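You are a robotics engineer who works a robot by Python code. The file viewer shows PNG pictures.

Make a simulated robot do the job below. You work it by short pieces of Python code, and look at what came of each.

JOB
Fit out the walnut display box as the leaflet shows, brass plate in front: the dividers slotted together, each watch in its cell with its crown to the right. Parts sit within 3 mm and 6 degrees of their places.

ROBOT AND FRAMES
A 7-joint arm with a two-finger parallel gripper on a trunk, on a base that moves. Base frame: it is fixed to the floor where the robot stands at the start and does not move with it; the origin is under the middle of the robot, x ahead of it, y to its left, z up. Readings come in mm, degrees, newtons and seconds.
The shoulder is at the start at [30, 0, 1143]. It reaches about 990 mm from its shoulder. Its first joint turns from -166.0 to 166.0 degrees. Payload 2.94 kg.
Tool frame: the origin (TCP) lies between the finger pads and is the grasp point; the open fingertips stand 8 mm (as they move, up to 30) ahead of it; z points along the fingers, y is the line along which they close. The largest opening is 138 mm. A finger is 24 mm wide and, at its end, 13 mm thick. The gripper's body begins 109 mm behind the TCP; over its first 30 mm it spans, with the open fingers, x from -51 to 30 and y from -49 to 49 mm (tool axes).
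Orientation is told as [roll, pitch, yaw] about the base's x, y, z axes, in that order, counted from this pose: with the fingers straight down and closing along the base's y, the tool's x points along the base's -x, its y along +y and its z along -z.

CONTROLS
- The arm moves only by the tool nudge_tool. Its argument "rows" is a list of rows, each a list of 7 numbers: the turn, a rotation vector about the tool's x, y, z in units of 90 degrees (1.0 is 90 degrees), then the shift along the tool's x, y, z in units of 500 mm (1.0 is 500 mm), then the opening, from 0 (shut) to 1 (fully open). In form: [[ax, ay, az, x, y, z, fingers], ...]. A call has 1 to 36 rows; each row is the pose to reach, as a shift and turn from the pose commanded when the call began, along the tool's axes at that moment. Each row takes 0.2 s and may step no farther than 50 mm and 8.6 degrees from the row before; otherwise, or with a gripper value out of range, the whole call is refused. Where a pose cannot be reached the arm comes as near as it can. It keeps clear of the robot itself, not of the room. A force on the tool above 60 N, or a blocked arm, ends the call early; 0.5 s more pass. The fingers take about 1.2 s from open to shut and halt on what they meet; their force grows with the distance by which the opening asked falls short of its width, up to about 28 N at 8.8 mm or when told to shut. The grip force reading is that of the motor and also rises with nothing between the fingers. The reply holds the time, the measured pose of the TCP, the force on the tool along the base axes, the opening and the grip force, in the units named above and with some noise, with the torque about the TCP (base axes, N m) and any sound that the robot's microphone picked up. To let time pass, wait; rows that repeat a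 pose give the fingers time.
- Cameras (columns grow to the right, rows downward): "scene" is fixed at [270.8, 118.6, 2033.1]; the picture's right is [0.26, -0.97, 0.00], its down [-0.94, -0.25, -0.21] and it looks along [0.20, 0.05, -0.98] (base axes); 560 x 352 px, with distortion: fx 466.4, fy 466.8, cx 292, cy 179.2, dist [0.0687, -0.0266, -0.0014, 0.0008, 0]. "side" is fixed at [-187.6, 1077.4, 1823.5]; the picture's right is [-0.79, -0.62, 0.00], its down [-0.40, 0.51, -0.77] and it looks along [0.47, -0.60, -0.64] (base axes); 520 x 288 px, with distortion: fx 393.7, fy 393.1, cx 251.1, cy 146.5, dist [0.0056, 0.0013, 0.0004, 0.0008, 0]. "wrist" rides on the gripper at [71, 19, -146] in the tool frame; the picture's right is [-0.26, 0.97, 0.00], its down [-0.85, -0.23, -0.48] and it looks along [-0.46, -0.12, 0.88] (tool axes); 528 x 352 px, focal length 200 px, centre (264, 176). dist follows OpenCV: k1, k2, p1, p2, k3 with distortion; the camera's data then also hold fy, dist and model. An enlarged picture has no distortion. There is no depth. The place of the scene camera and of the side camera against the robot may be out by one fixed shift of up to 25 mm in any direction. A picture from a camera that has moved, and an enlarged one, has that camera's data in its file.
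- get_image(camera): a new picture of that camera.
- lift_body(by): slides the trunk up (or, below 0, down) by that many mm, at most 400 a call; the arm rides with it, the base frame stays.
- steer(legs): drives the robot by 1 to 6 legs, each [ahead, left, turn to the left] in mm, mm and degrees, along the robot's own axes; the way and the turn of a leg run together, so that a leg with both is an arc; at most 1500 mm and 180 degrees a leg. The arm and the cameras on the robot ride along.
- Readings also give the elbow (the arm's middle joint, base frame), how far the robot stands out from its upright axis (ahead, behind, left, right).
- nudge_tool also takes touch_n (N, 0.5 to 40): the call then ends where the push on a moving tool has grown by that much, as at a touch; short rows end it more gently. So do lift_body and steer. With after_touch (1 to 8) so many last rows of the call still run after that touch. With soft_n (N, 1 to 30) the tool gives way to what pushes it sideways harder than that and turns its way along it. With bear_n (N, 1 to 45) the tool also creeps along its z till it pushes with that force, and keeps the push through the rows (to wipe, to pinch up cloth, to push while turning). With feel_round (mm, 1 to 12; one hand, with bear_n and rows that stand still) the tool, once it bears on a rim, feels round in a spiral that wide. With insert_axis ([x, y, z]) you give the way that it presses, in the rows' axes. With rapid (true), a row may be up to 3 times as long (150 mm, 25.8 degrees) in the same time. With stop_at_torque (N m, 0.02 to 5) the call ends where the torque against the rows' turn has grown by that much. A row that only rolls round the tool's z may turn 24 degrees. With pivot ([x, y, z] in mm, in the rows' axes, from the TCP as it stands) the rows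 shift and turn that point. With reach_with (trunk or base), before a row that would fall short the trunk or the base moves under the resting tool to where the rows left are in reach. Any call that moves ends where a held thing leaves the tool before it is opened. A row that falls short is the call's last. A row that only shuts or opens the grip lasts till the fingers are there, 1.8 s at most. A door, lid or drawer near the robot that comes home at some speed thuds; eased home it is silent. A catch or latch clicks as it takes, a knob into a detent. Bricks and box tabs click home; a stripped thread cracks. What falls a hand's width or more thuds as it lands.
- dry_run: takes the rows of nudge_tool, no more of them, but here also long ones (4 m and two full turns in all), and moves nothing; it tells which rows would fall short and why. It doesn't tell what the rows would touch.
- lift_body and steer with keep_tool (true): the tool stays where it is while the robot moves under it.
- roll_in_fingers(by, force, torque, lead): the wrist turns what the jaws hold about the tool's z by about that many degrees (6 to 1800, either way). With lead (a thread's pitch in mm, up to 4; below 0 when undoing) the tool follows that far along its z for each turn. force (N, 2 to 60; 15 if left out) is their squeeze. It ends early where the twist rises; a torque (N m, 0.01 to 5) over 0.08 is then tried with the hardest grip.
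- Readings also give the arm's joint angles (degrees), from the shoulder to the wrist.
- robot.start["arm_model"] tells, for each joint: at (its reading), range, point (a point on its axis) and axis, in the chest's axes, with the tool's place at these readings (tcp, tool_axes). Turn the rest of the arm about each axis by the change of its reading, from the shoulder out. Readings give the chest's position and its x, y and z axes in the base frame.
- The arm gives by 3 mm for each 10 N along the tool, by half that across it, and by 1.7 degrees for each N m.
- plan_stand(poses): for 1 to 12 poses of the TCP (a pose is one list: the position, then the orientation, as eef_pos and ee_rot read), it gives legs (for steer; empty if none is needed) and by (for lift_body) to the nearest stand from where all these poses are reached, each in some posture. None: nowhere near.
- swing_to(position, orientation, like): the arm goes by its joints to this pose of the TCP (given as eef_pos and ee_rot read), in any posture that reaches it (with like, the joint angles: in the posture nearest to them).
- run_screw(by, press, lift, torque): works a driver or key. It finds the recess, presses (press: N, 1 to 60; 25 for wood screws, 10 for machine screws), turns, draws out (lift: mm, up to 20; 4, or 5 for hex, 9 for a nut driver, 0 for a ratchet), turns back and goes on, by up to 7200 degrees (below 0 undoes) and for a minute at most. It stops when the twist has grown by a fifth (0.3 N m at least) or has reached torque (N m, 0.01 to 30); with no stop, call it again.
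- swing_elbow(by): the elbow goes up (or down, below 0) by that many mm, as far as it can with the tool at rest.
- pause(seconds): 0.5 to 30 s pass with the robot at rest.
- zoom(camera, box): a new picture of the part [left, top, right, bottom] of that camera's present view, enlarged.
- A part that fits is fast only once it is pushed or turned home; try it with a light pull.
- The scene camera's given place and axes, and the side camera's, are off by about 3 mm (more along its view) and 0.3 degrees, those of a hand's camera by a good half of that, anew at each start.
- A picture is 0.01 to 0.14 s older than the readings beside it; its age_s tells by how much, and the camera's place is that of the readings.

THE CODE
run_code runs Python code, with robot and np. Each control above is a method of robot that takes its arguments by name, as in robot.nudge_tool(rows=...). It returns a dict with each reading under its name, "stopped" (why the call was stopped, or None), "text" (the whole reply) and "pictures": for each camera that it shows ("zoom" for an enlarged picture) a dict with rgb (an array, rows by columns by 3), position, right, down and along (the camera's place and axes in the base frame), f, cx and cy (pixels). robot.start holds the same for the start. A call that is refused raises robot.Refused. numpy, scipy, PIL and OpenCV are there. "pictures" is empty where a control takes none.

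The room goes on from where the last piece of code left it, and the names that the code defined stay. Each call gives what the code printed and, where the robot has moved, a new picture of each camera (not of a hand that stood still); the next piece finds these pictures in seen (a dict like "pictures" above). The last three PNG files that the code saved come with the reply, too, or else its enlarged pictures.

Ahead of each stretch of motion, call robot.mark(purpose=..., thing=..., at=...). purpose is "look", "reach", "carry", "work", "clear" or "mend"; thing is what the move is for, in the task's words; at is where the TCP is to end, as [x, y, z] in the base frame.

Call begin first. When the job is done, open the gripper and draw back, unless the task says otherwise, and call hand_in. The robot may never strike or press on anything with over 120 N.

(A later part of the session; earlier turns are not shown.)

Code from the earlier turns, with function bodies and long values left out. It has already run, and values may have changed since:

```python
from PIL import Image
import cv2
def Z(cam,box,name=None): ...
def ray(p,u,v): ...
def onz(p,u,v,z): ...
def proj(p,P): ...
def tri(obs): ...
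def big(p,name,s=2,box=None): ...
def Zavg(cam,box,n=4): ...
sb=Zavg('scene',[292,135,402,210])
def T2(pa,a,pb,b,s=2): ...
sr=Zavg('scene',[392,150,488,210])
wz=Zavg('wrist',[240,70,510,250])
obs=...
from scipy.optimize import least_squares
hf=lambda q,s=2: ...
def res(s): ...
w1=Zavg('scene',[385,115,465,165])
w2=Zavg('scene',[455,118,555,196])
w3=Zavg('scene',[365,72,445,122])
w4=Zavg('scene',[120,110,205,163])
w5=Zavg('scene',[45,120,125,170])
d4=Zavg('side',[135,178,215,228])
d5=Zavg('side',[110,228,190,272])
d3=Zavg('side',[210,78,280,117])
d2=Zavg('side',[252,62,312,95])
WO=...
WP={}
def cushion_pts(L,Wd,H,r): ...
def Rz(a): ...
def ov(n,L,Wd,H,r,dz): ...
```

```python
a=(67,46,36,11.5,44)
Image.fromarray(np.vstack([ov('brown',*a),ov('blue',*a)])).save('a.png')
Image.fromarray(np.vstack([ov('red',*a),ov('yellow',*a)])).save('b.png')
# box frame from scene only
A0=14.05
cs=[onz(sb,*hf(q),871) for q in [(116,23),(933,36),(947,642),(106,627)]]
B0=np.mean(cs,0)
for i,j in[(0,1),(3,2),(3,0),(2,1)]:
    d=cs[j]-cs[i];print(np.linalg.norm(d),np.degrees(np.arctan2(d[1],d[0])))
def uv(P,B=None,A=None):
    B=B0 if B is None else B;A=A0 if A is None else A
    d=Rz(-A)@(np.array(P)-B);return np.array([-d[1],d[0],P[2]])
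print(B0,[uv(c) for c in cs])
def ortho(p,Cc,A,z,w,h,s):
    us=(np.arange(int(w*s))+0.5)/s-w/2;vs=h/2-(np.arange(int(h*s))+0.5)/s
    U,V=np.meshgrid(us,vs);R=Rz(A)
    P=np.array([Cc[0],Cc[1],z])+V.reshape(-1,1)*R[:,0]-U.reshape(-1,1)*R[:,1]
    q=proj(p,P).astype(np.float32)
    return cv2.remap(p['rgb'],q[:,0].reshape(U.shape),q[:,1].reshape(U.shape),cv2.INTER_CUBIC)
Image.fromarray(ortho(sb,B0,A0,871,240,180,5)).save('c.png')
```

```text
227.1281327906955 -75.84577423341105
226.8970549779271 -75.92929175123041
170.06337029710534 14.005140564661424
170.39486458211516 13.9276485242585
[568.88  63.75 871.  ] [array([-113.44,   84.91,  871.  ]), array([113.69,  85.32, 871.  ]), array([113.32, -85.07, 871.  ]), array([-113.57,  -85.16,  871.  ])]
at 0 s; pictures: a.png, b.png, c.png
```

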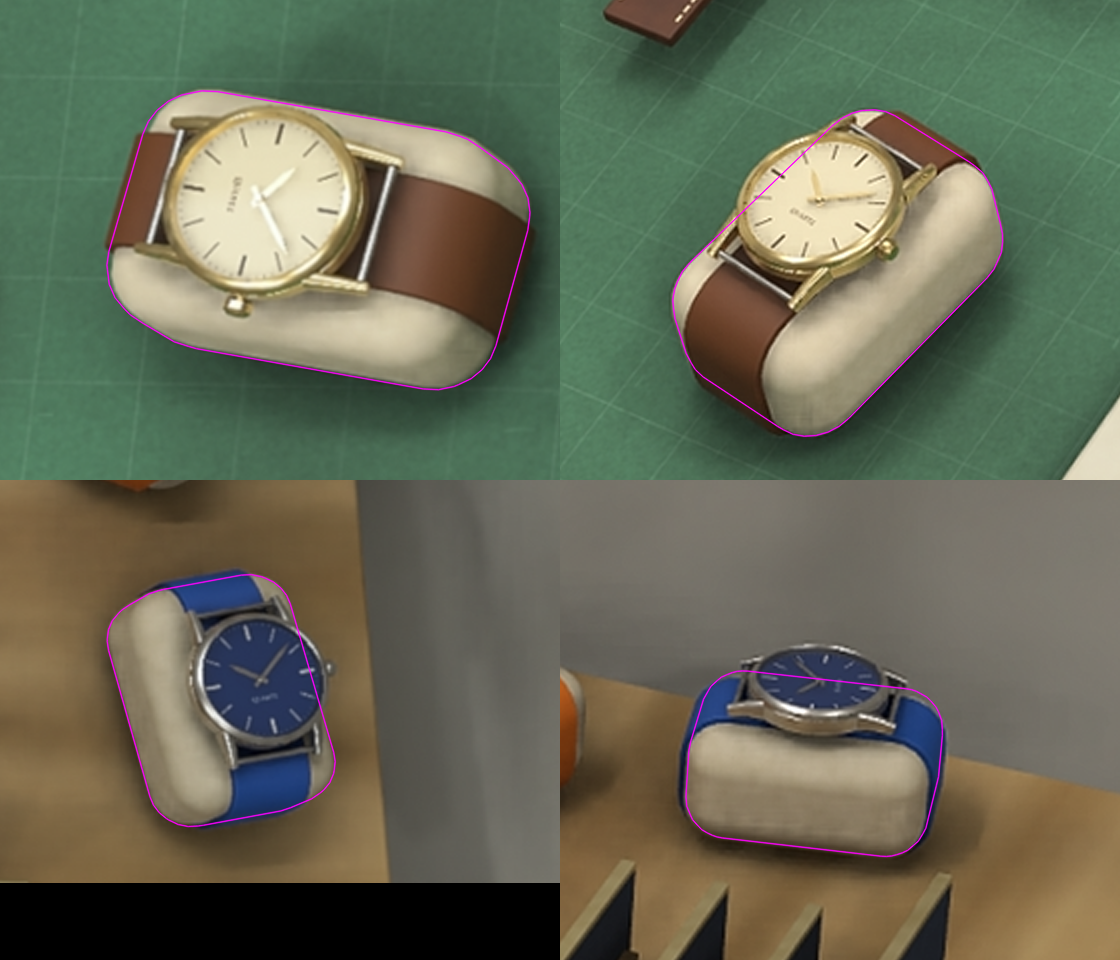

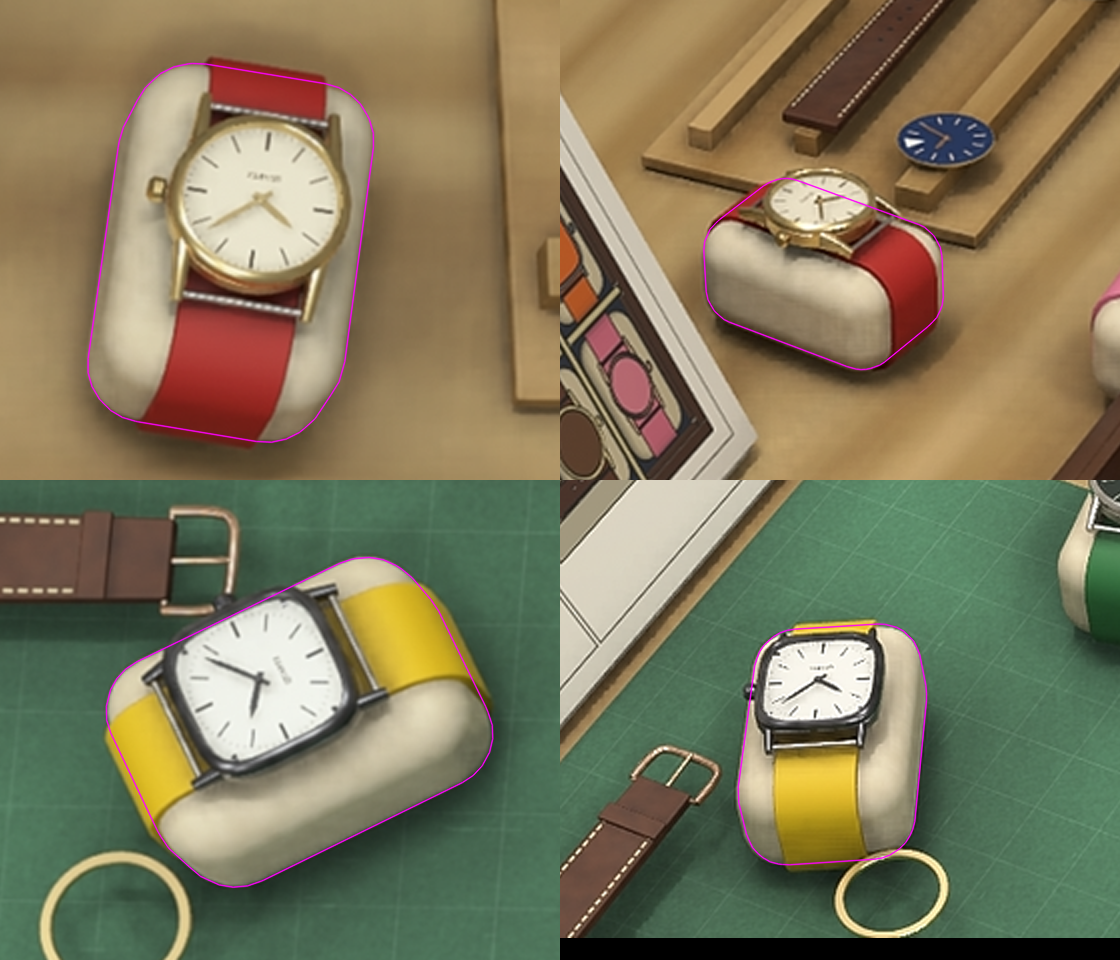

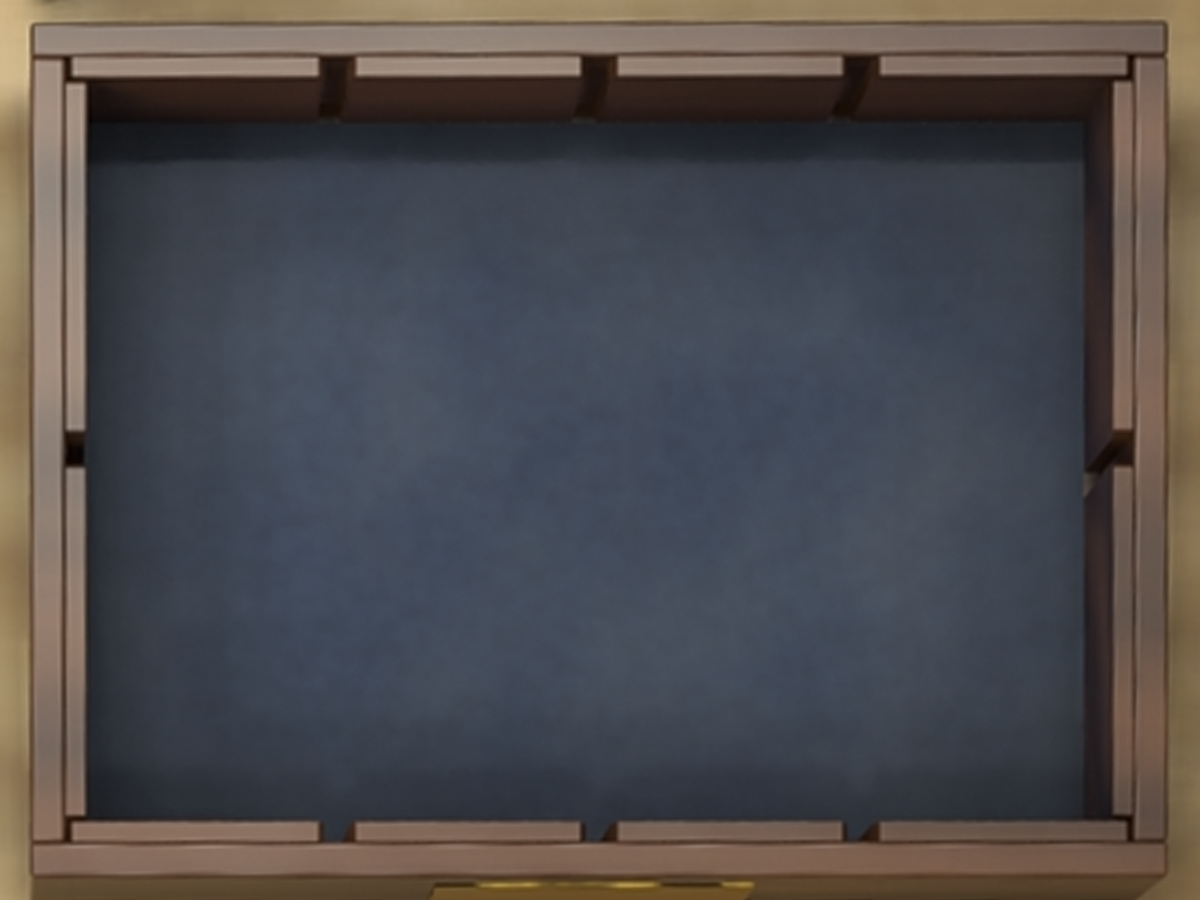

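```python
g=Zavg('side',[295,0,400,78]); big(g,'a.png')
l1=Zavg('side',[115,40,245,165]); big(l1,'b.png')
Dc=np.mean([onz(sr,*hf(obs[k][0]),866.6) for k in obs],0)
Image.fromarray(ortho(sr,Dc,A0,866.6,240,130,5)).save('c.png');print(Dc)
r=robot.get_image(camera='wrist');print(r['text'],r.keys())
for i in range(4):
    r=robot.get_image(camera='wrist');p=r['pictures']['wrist'];print(r.get('eef_pos'),r.get('ee_rot'),p['position'],p['along']*100)
S=np.array([8.4,6.2,1.4])
poses=[[*(WP[n][0]+S+[0,0,8]),0,0,y] for n,y in[('red',5),('red',-175),('orange',-6),('blue',26),('brown',-85),('yellow',133),('green',-64)]]
print(robot.plan_stand(poses=[[float(x) for x in p] for p in poses])['text'])
```

```text
[ 607.38 -180.63  866.6 ]
taken dict_keys(['stopped', 'text', 'taken', 'pictures'])
None None [ 342.  -205.2 1235.1] [ 45.89 -12.56 -87.95]
None None [ 342.  -205.2 1235.1] [ 45.89 -12.56 -87.95]
None None [ 342.  -205.2 1235.1] [ 45.89 -12.56 -87.95]
None None [ 342.  -205.2 1235.1] [ 45.89 -12.56 -87.95]
legs: [[300.0, 75.0, 0.0]]
by: 0.0
at 0 s; pictures: scene, wrist, side, a.png, b.png, c.png
```

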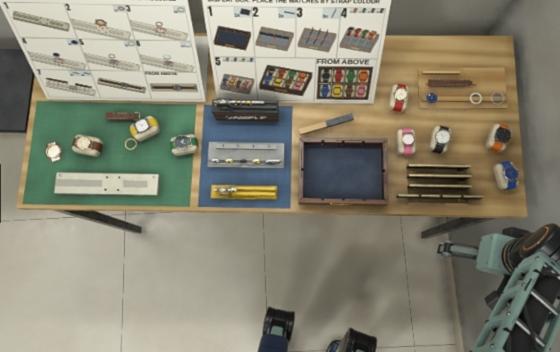

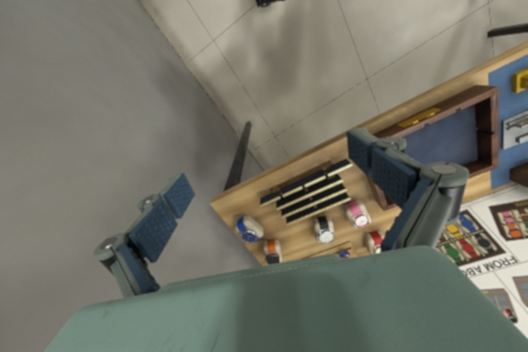

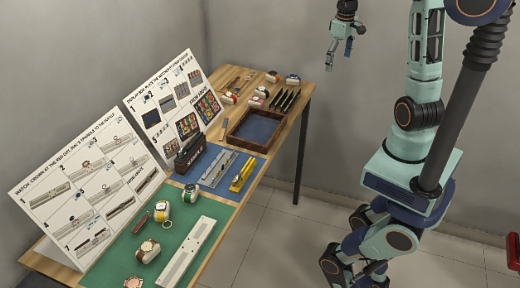

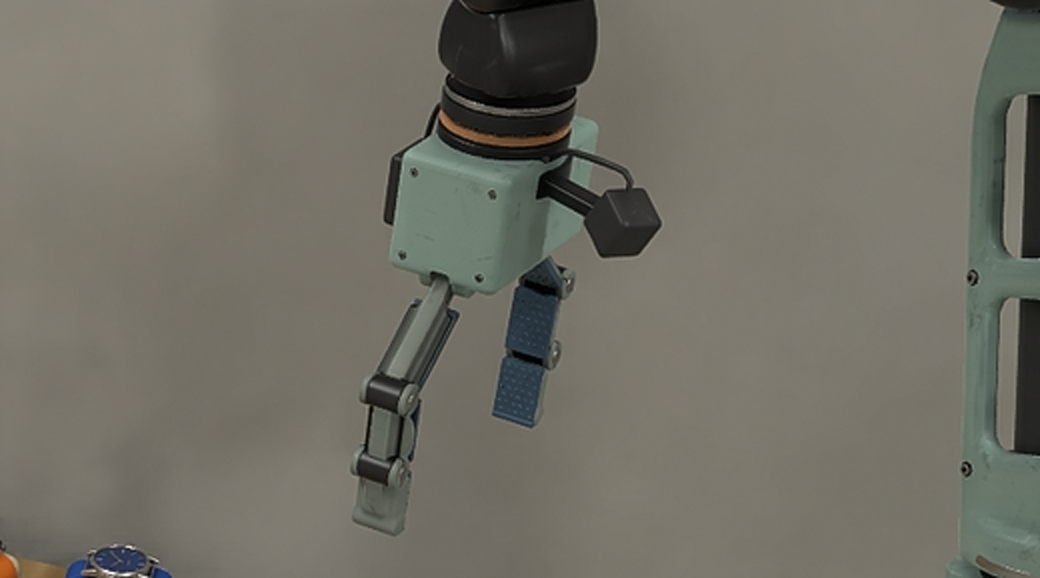

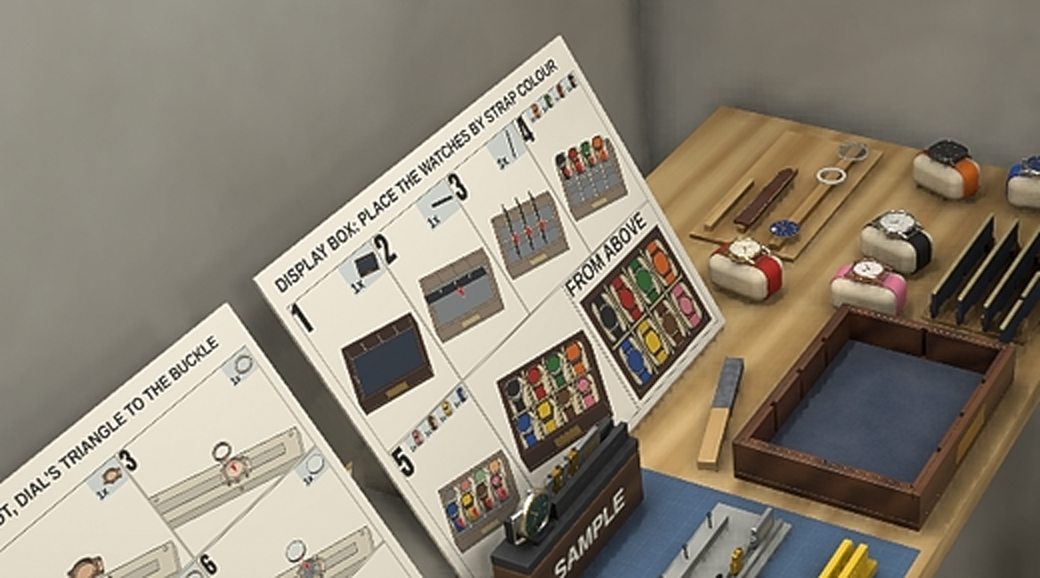

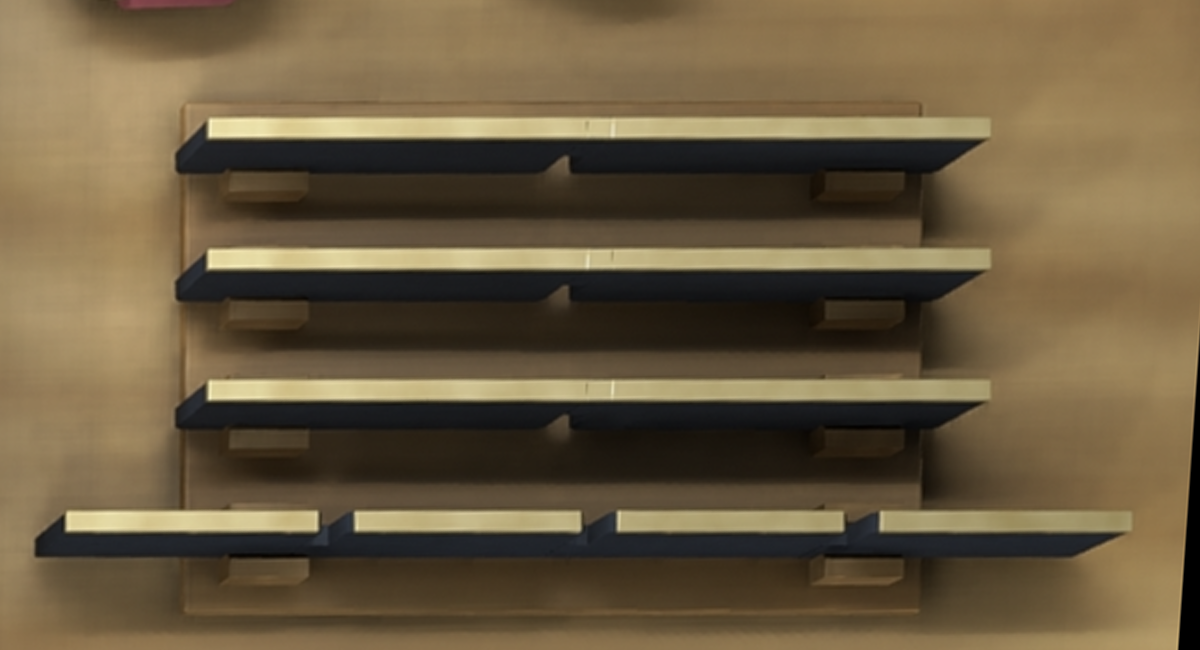

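```python
from scipy.spatial.transform import Rotation as Rot
R0=np.diag([-1.,1,-1])
def RT(rpy): return Rot.from_euler('xyz',rpy,degrees=True).as_matrix()@R0
cmd=np.array([413.0,-222.5,1090.7,0,0,0.0]); grip=138.0
LOG=[]
def path(start,wps,rad):
    # polyline with rounded corners; states are [x,y,z,roll,pitch,yaw,opening]
    P=[np.array(start,float)]+[np.array(w,float) for w in wps];pts=[P[0]]
    for i in range(1,len(P)-1):
        a,b,c=P[i-1],P[i],P[i+1];la=np.linalg.norm((b-a)[:3])+1e-9;lc=np.linalg.norm((c-b)[:3])+1e-9
        rr=rad[i-1] if np.ndim(rad) else rad
        fa=min(rr/la,1.0 if i==1 else .5);fc=min(rr/lc,1.0 if i==len(P)-2 else .5)
        p0=b+(a-b)*fa;p2=b+(c-b)*fc
        for t in np.linspace(0,1,20): pts.append((1-t)**2*p0+2*t*(1-t)*b+t*t*p2)
    pts.append(P[-1]);out=[pts[0]]
    for a,b in zip(pts[:-1],pts[1:]):
        n=max(1,int(np.abs(b-a).max()/0.5))
        for t in np.arange(1,n+1)/n: out.append(a+(b-a)*t)
    return np.array(out)
def plan(wps,v=42,w=8.0,rad=25,acc=14,vend=None):
    pts=path(np.r_[cmd,grip],wps,rad);d=np.diff(pts,axis=0)
    ds=np.maximum.reduce([np.linalg.norm(d[:,:3],axis=1),np.abs(d[:,5])*v/w,np.linalg.norm(d[:,3:5],axis=1)*v/5,np.abs(d[:,6])*v/25])+1e-9
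    s=np.r_[0,np.cumsum(ds)];sm=(s[1:]+s[:-1])/2
    vel=np.minimum.reduce([np.full_like(sm,v),np.sqrt(2*acc*sm)+1,np.sqrt(2*(vend or acc)*(s[-1]-sm))+1])
    t=np.r_[0,np.cumsum(ds/vel)];n=max(1,int(np.ceil(t[-1])))
    return np.array([[np.interp(k*t[-1]/n,t,pts[:,j]) for j in range(7)] for k in range(1,n+1)])
def torows(st):
    Rc=RT(cmd[3:6]);rows=[]
    for q in st:
        rv=Rot.from_matrix(Rc.T@RT(q[3:6])).as_rotvec(degrees=True)/90
        rows.append([float(x) for x in [*rv,*(Rc.T@(q[:3]-cmd[:3])/500),np.clip(q[6]/138,0,1)]])
    return rows
def show(r):
    print({k:r.get(k) for k in['t','stopped','eef_pos','ee_rot','force','torque','gripper_width','grasp_force','joint angles','chest position']})
    ex=[l for l in r['text'].split('\n') if l.split(':')[0] not in robot.start]
    if ex: print(ex)
def run(st,**kw):
    global cmd,grip,last
    r=robot.nudge_tool(rows=torows(st),**kw);last=r
    if r['stopped']:
        e=np.array(r['eef_pos']);pp=path(np.r_[cmd,grip],st,0);i=np.argmin(np.linalg.norm(pp[:,:3]-e,axis=1))
        cmd=pp[i,:6].copy();grip=pp[i,6]
    else: cmd=np.array(st[-1][:6],float);grip=st[-1][6]
    LOG.append((cmd.copy(),r));show(r);print('cmd',cmd,'meas-cmd',np.array(r['eef_pos'])-cmd[:3]);return r
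def go(wps,v=42,w=8.0,rad=25,acc=14,vend=None,**kw): return run(plan(wps,v,w,rad,acc,vend),**kw)
def st(p,yaw,g,roll=0,pitch=0): return [p[0],p[1],p[2],roll,pitch,yaw,g]
def mark(pu,th,at): robot.mark(purpose=pu,thing=th,at=[round(float(x),1) for x in at[:3]])
U=-Rz(A0)[:,1];V=Rz(A0)[:,0];UP=np.array([0,0,1.])
# divider centres in the scene camera's frame
DS={k:Dc+U*(px/5-119.9)+V*(64.9-py/5) for k,(px,py) in {'L':(598.5,521),'s1':(599,390),'s2':(599,258.7),'s3':(599,127.5)}.items()}
print(DS)
h=DS['L']+S;h[2]=925
mark('reach','long divider',[h[0],h[1],881])
r=go([st(h+[0,0,45],A0+90,18),st(h,A0+90,18)],rad=40)
print(r['pictures'].keys())
```

```text
{'L': array([ 569.21, -189.98,  866.6 ]), 's1': array([ 594.65, -183.72,  866.6 ]), 's2': array([ 620.13, -177.34,  866.6 ]), 's3': array([ 645.58, -170.97,  866.6 ])}
{'t': 3.6, 'stopped': None, 'eef_pos': [575.6, -181.6, 923.6], 'ee_rot': [0.0, -0.2, 104.1], 'force': [0.2, 0.2, 0.0], 'torque': [0.02, -0.05, 0.02], 'gripper_width': 18.5, 'grasp_force': 0.1, 'joint angles': [34.3, 46.8, 24.6, 82.3, -21.4, 55.7, -108.5], 'chest position': [-0.4, 1.1, 1142.9]}
["joints allow a turn about the tool's z of: [330.0, -80.0]"]
cmd [ 577.61 -183.78  925.      0.      0.    104.05] meas-cmd [-2.01  2.18 -1.4 ]
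dict_keys([])
at 4 s; pictures: scene, wrist, side
```

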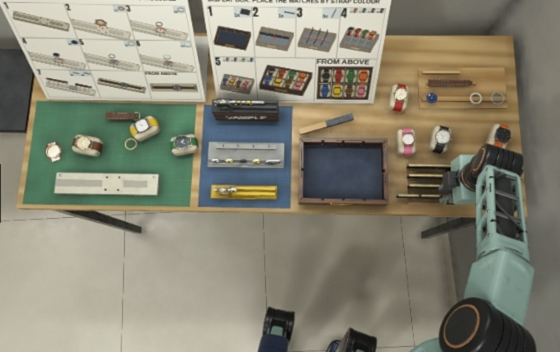

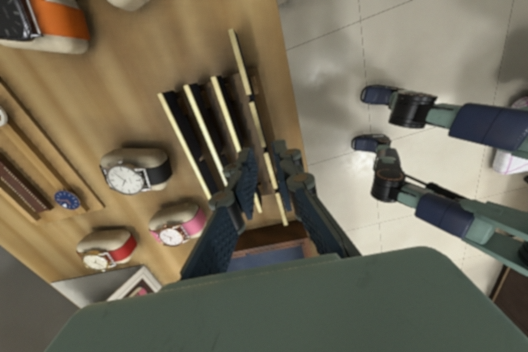

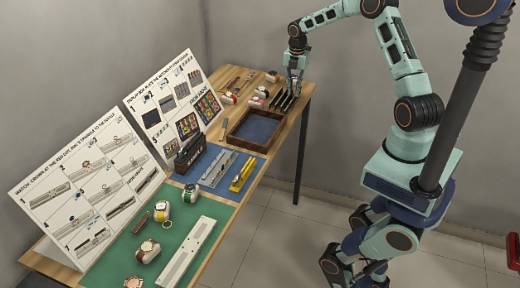

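```python
print(r['text'])
def cam(p): return {a:b for a,b in p.items() if a!='rgb'}
np.set_printoptions(precision=4)
print(cam(seen['wrist']))
wa=Zavg('wrist',[140,15,305,125]); big(wa,'a.png');print(cam(wa))
wb=Zavg('wrist',[185,125,350,235]); big(wb,'b.png');print(cam(wb))
ga=Zavg('side',[255,65,335,115]); big(ga,'c.png')
np.set_printoptions(precision=2)
print(cmd[:3]+RT(cmd[3:])@[71,19,-146])
AM=robot.start['arm_model']
def fk(q):
    T=np.eye(4)
    for i in range(7):
        R=Rot.from_rotvec(np.array(AM['axis'][i])*np.radians(q[i]-AM['at'][i])).as_matrix();M=np.eye(4);M[:3,:3]=R;M[:3,3]=np.array(AM['point'][i])-R@AM['point'][i];T=T@M
    return T[:3,:3]@AM['tcp']+T[:3,3],T[:3,:3]@np.array(AM['tool_axes']).T
print(fk(r['joint angles'])[0]+r['chest position'])
```

```text
t: 3.6
eef_pos: [575.6, -181.6, 923.6]
ee_rot: [0.0, -0.2, 104.1]
force: [0.2, 0.2, 0.0]
torque: [0.02, -0.05, 0.02]
gripper_width: 18.5
grasp_force: 0.1
joint angles: [34.3, 46.8, 24.6, 82.3, -21.4, 55.7, -108.5]
elbow: [270.8, -146.8, 1368.7]
joints allow a turn about the tool's z of: [330.0, -80.0]
trunk travel left (down, up): [-363.0, 91.0]
robot x, y, heading: [1.3, 1.1, -0.0]
stands out: [631.0, 283.0, 283.0, 283.0]
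chest position: [-0.4, 1.1, 1142.9]
chest axes: [[1.0, 0.0, -0.0001], [0.0, 1.0, 0.0], [0.0001, 0.0, 1.0]]
{'position': array([ 576.6, -257.1, 1067.7]), 'right': array([-0.9998,  0.0196,  0.0023]), 'down': array([0.0184, 0.8778, 0.4788]), 'along': array([ 0.0072,  0.4788, -0.8779]), 'f': 200.5, 'cx': 264.0, 'cy': 176.0, 'age_s': 0.101}
{'position': array([ 576.6, -257.1, 1067.7]), 'right': array([-0.9998,  0.0196,  0.0023]), 'down': array([0.0184, 0.8778, 0.4788]), 'along': array([ 0.0072,  0.4788, -0.8779]), 'f': 641.6, 'cx': 396.8, 'cy': 515.2, 'age_s': 0.101}
{'position': array([ 576.6, -257.1, 1067.7]), 'right': array([-0.9998,  0.0196,  0.0023]), 'down': array([0.0184, 0.8778, 0.4788]), 'along': array([ 0.0072,  0.4788, -0.8779]), 'f': 641.6, 'cx': 252.8, 'cy': 163.2, 'age_s': 0.101}
[ 576.42 -257.27 1071.  ]
[ 576.42 -181.85  923.09]
at 4 s; pictures: a.png, b.png, c.png
```

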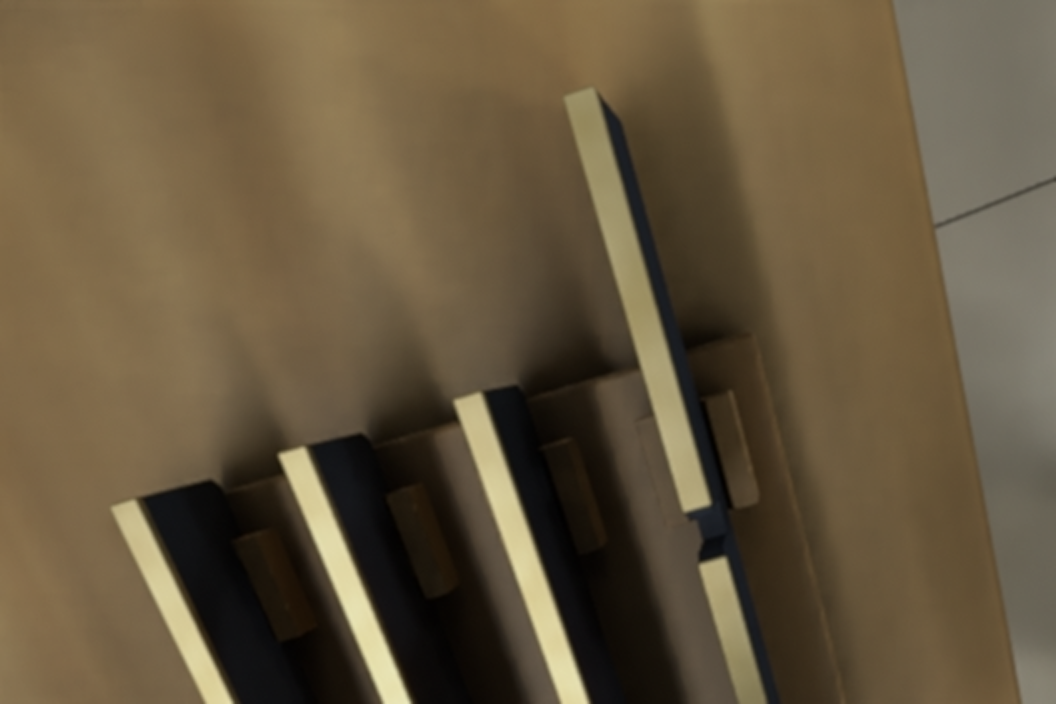

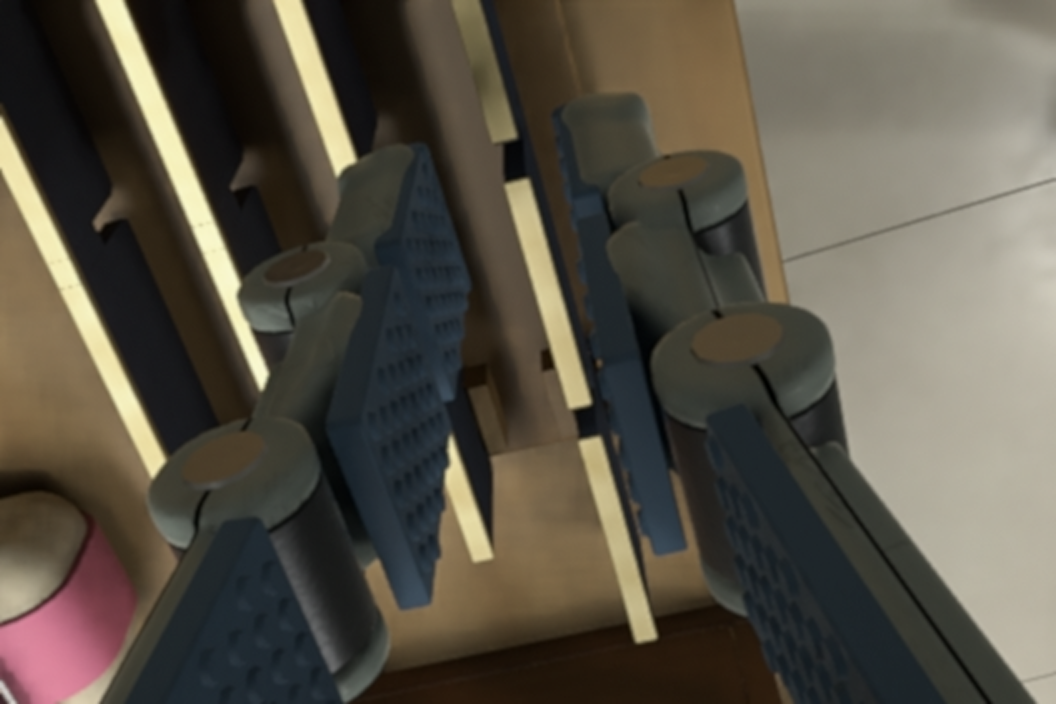

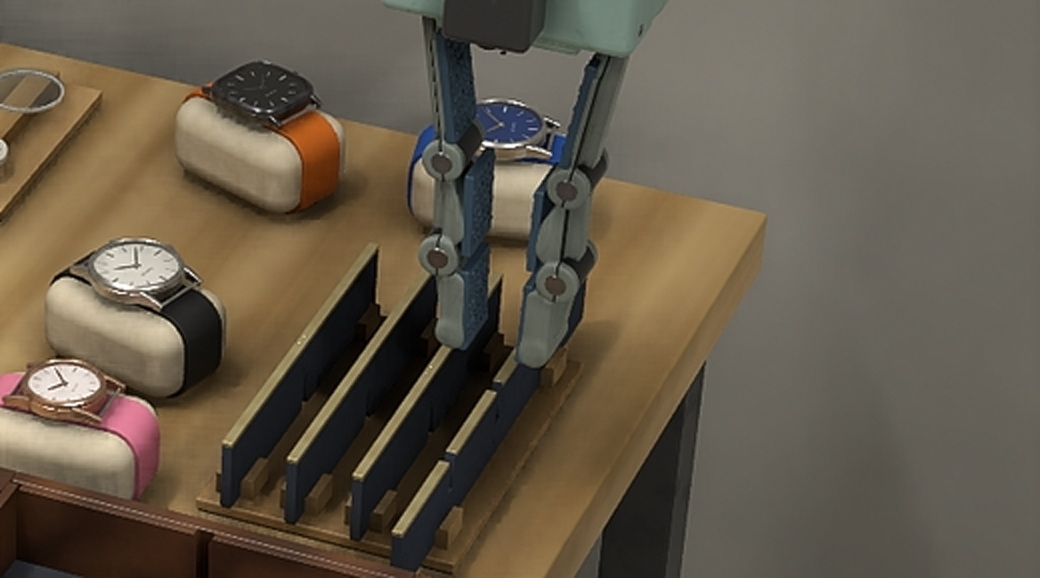

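```python
O1=[(wa,DS['L']+U*106.5,(580,91.5)),(wa,DS['L']+U*56.1,(697,509)),(wa,DS['L']+U*48.9,(713,559.5)),
(wa,DS['s1']+U*78.2,(468,396.5)),(wa,DS['s2']+U*78.2,(292.5,450)),(wa,DS['s3']+U*78.2,(124.5,502)),
(wb,DS['L']+U*3.6,(505,141)),(wb,DS['L']-U*3.6,(516.5,180)),(wb,DS['L']-U*48.9,(581,407)),(wb,DS['L']-U*56.1,(589.5,437.5)),(wb,DS['L']-U*106.5,(647,641.5)),(wb,DS['s1']-U*78.2,(483,560))]
def fit(O,c,rot=True,x0=S):
    def res(x):
        R=Rot.from_rotvec(np.radians(x[3:]) if rot else np.zeros(3)).as_matrix()
        return np.concatenate([proj(p,R@(P-c)+c+x[:3])[0]-hf(q) for p,P,q in O])
    r=least_squares(res,np.r_[x0,0,0,0] if rot else x0);print('fit',r.x,'rms',r.fun.std().round(2));return r.x
fit(O1,DS['L'],False);fit(O1,DS['L'],True)
# fingertips in tool frame using nominal camera mount
def toolcam(p,R):
    q=dict(p);q['position']=np.array([71,19,-146.])
    for k in('right','down','along'): q[k]=R.T@p[k]
    return q
np.set_printoptions(precision=4)
print(cam(toolcam(wb,RT(r['ee_rot']))));print(cam(toolcam(wz,RT([0,0,-0.1]))))
np.set_printoptions(precision=2)
tb=toolcam(wb,RT(r['ee_rot']))
def onx(p,q,x):
    o,d=ray(p,*hf(q));return o+d*(x-o[0])/d[0]
for q,x in[((426,143),12),((553,110),12),((470,288),-12),((296,266),13),((672,171),13),((223,460),13),((737,338),13)]: print(q,onx(tb,q,x))
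# side camera: knuckle centres and tips on the plane x_tool=-13
sc=dict(ga);Rc=RT(cmd[3:])
sc['position']=Rc.T@(ga['position']+S-np.array([576,-182.5,923.3]))
for k in('right','down','along'): sc[k]=Rc.T@ga[k]
for q in[(437,259),(554,286),(441,162),(567,190),(464,347),(517,360)]: print(q,onx(sc,q,-13))
```

```text
fit [7.6  9.41 4.13] rms 0.52
fit [ 7.68  9.46  4.    0.24 -0.16 -0.12] rms 0.31
{'position': array([  71.,   19., -146.]), 'right': array([-0.2626,  0.9649, -0.0014]), 'down': array([-0.8485, -0.2317, -0.4758]), 'along': array([-0.4596, -0.1236,  0.8795]), 'f': 641.6, 'cx': 252.8, 'cy': 163.2, 'age_s': 0.101}
{'position': array([  71.,   19., -146.]), 'right': array([-0.2605,  0.9656,  0.001 ]), 'down': array([-0.8493, -0.2286, -0.4757]), 'along': array([-0.4591, -0.1248,  0.8795]), 'f': 392.1, 'cx': 46.9, 'cy': 207.3, 'age_s': 0.091}
(426, 143) [12.   -8.64 27.9 ]
(553, 110) [12.   10.09 27.87]
(470, 288) [-12.    -8.98  28.  ]
(296, 266) [ 13.   -22.71  -6.92]
(672, 171) [13.   23.35 -6.78]
(223, 460) [ 13.   -23.71 -47.63]
(737, 338) [ 13.    24.41 -47.28]
(437, 259) [-13.   -28.84  -4.28]
(554, 286) [-13.    17.18  -4.24]
(441, 162) [-13.   -29.9  -45.41]
(567, 190) [-13.    18.85 -45.44]
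(464, 347) [-13.   -15.76  30.99]
(517, 360) [-13.     5.38  31.21]
at 4 s; pictures: none, as the robot has not moved
```

```python
gL=cmd[:3]-U*3.0+V*0.3;gL[2]=884
mark('reach','long divider',gL)
s_=plan([st(gL+[0,0,26],A0+90,12.5),st(gL,A0+90,12.5)],v=12,acc=5,rad=6)
r=run(s_)
wa=Zavg('wrist',[150,0,360,140],2); big(wa,'a.png')
wb=Zavg('wrist',[185,125,365,265],2); big(wb,'b.png')
ga=Zavg('side',[255,70,335,120],2); big(ga,'c.png')
print(wa['position']-RT(cmd[3:])@[71,19,-146]-cmd[:3])
```

```text
{'t': 5.0, 'stopped': None, 'eef_pos': [575.9, -181.0, 882.2], 'ee_rot': [0.0, -0.2, 104.1], 'force': [-1.1, 0.3, -0.3], 'torque': [0.0, 0.02, 0.01], 'gripper_width': 13.6, 'grasp_force': 0.2, 'joint angles': [33.4, 50.2, 23.3, 83.4, -22.7, 51.3, -107.3], 'chest position': [-0.5, 1.1, 1142.9]}
["joints allow a turn about the tool's z of: [330.0, -80.0]"]
cmd [ 577.17 -180.8   884.      0.      0.    104.05] meas-cmd [-1.27 -0.2  -1.8 ]
[-1.18 -1.32 -1.8 ]
at 5 s; pictures: scene, wrist, side, a.png, b.png, c.png
```

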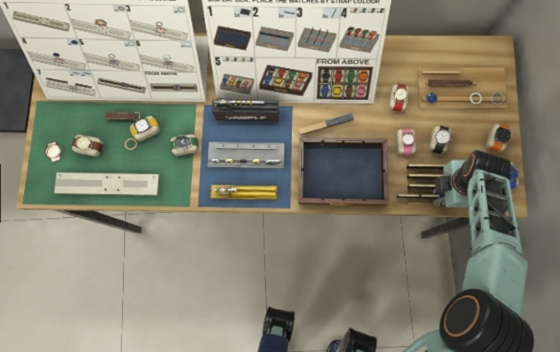

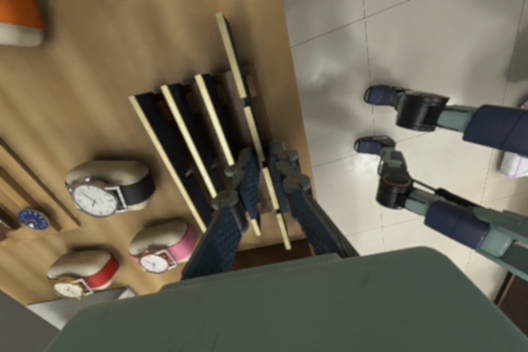

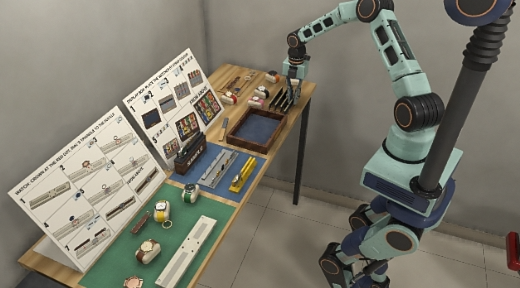

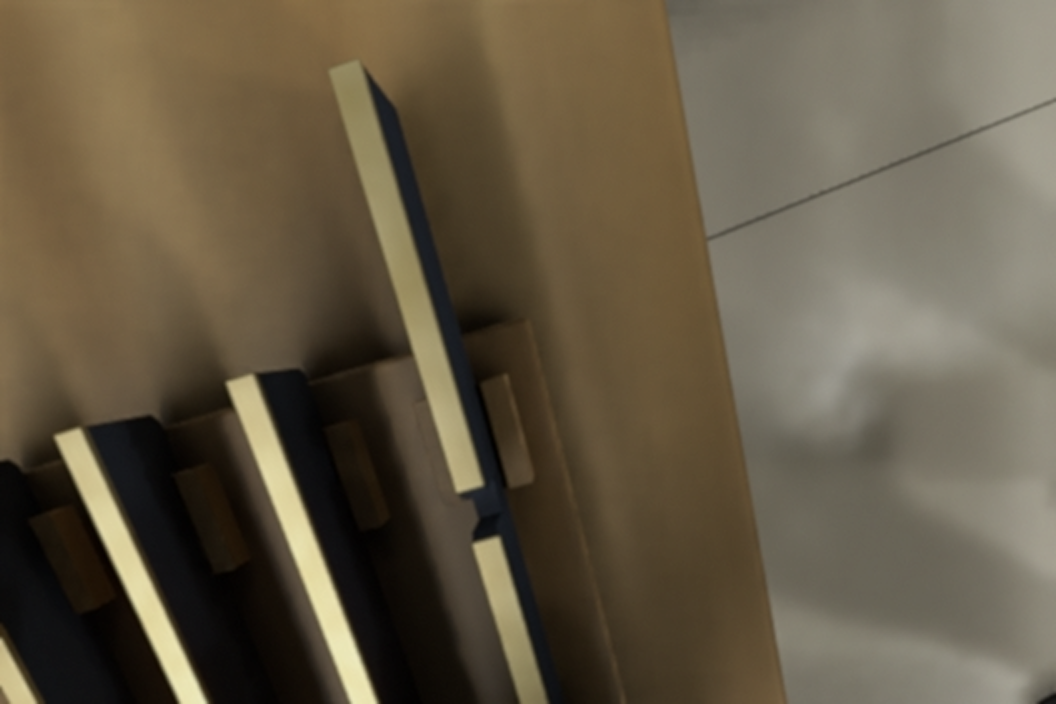

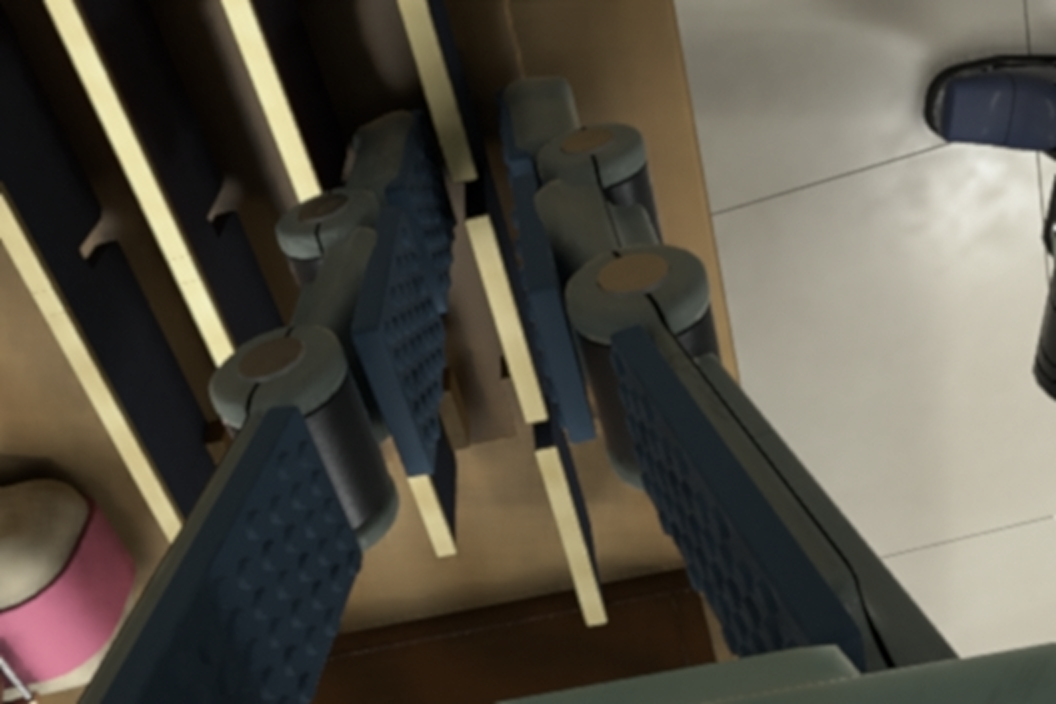

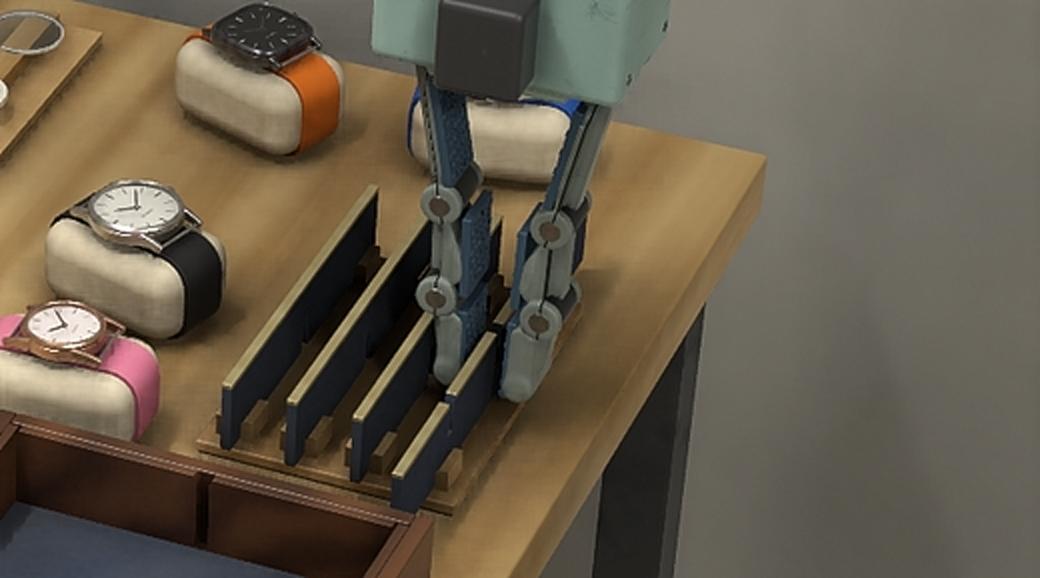

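```python
RCm=np.array([[-0.2615,0.9652,-0.0002],[-0.8489,-0.2301,-0.4757],[-0.4593,-0.1242,0.8795]]);u_,s_,v_=np.linalg.svd(RCm);RCm=u_@v_
PCm=np.array([71,18.5,-146.])
def wc(p,c=None):
    # wrist picture with the camera's place taken from a commanded pose ('tool': in the tool frame)
    q=dict(p)
    if isinstance(c,str): R=np.eye(3);t=np.zeros(3)
    else:
        c=cmd if c is None else c;R=RT(c[3:6]);t=c[:3]
    q['position']=t+R@PCm;q['right'],q['down'],q['along']=(R@RCm.T).T;return q
def fitline(O,c0,d0):
    # points at distance s along a line: centre, yaw, slope
    d0=np.array(d0,float)
    def dd(x): d=Rz(x[3])@d0+[0,0,np.tan(np.radians(x[4]))];return d/np.linalg.norm(d)
    r=least_squares(lambda x:np.concatenate([proj(p,x[:3]+s*dd(x))[0]-hf(q) for p,s,q in O]),np.r_[c0,0,0]);print('line',r.x,'rms',r.fun.std().round(2));return r.x
ta,tb=wc(wa,'tool'),wc(wb,'tool')
x=fitline([(ta,106.5,(344.5,65)),(ta,56.1,(471.5,489.5)),(ta,48.9,(486.5,539.5)),(tb,3.6,(462.5,180)),(tb,-3.6,(477.5,217)),(tb,-48.9,(535.5,421)),(tb,-56.1,(546,449)),(tb,-106.5,(596,624))],[0,0,10],[1,0,0])
S1=cmd[:3]+RT(cmd[3:])@x[:3]-DS['L'];print('scene->cmd shift',S1)
assert abs(x[1])<1.2
r=run([np.r_[cmd,0]])
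assert 1<r['gripper_width']<6
tL=B0+S1-RT(cmd[3:])@[x[0],0,0];tL[2]=928
mark('carry','long divider',[tL[0],tL[1],887])
p0=cmd[:3].copy();Y=A0+90
r=go([st([*p0[:2],950],Y,0),st([*tL[:2],950],Y,0),st(tL,Y,0)],rad=[28,20],acc=9)
wa=Zavg('wrist',[170,0,290,80],2); big(wa,'a.png')
wb=Zavg('wrist',[185,125,365,265],2); big(wb,'b.png')
sa=Zavg('scene',[292,135,402,210],2); big(sa,'c.png')
```

```text
line [ 0.38 -1.05 10.27  0.18 -0.02] rms 0.45
scene->cmd shift [9.07 9.07 7.13]
{'t': 5.8, 'stopped': None, 'eef_pos': [576.2, -179.7, 883.8], 'ee_rot': [0.0, -0.2, 104.1], 'force': [0.1, 0.0, 0.2], 'torque': [-0.03, -0.01, -0.02], 'gripper_width': 3.7, 'grasp_force': 26.2, 'joint angles': [33.4, 50.1, 23.3, 83.4, -22.7, 51.3, -107.4], 'chest position': [-0.5, 1.1, 1142.9]}
['mean force: [0.11, 0.23, -0.2]', "joints allow a turn about the tool's z of: [330.0, -80.0]"]
cmd [ 577.17 -180.8   884.      0.      0.    104.05] meas-cmd [-0.97  1.1  -0.2 ]
{'t': 8.6, 'stopped': None, 'eef_pos': [577.2, 72.7, 928.0], 'ee_rot': [0.1, -0.1, 104.1], 'force': [-0.6, -0.2, -1.1], 'torque': [0.01, 0.0, -0.01], 'gripper_width': 3.7, 'grasp_force': 25.9, 'joint angles': [9.9, 43.1, 25.6, 88.6, -21.4, 53.3, -81.6], 'chest position': [-0.5, 1.1, 1142.9]}
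["joints allow a turn about the tool's z of: [310.0, -110.0]"]
cmd [577.86  73.19 928.     0.     0.   104.05] meas-cmd [-0.66 -0.49  0.  ]
at 9 s; pictures: scene, wrist, side, a.png, b.png, c.png
```

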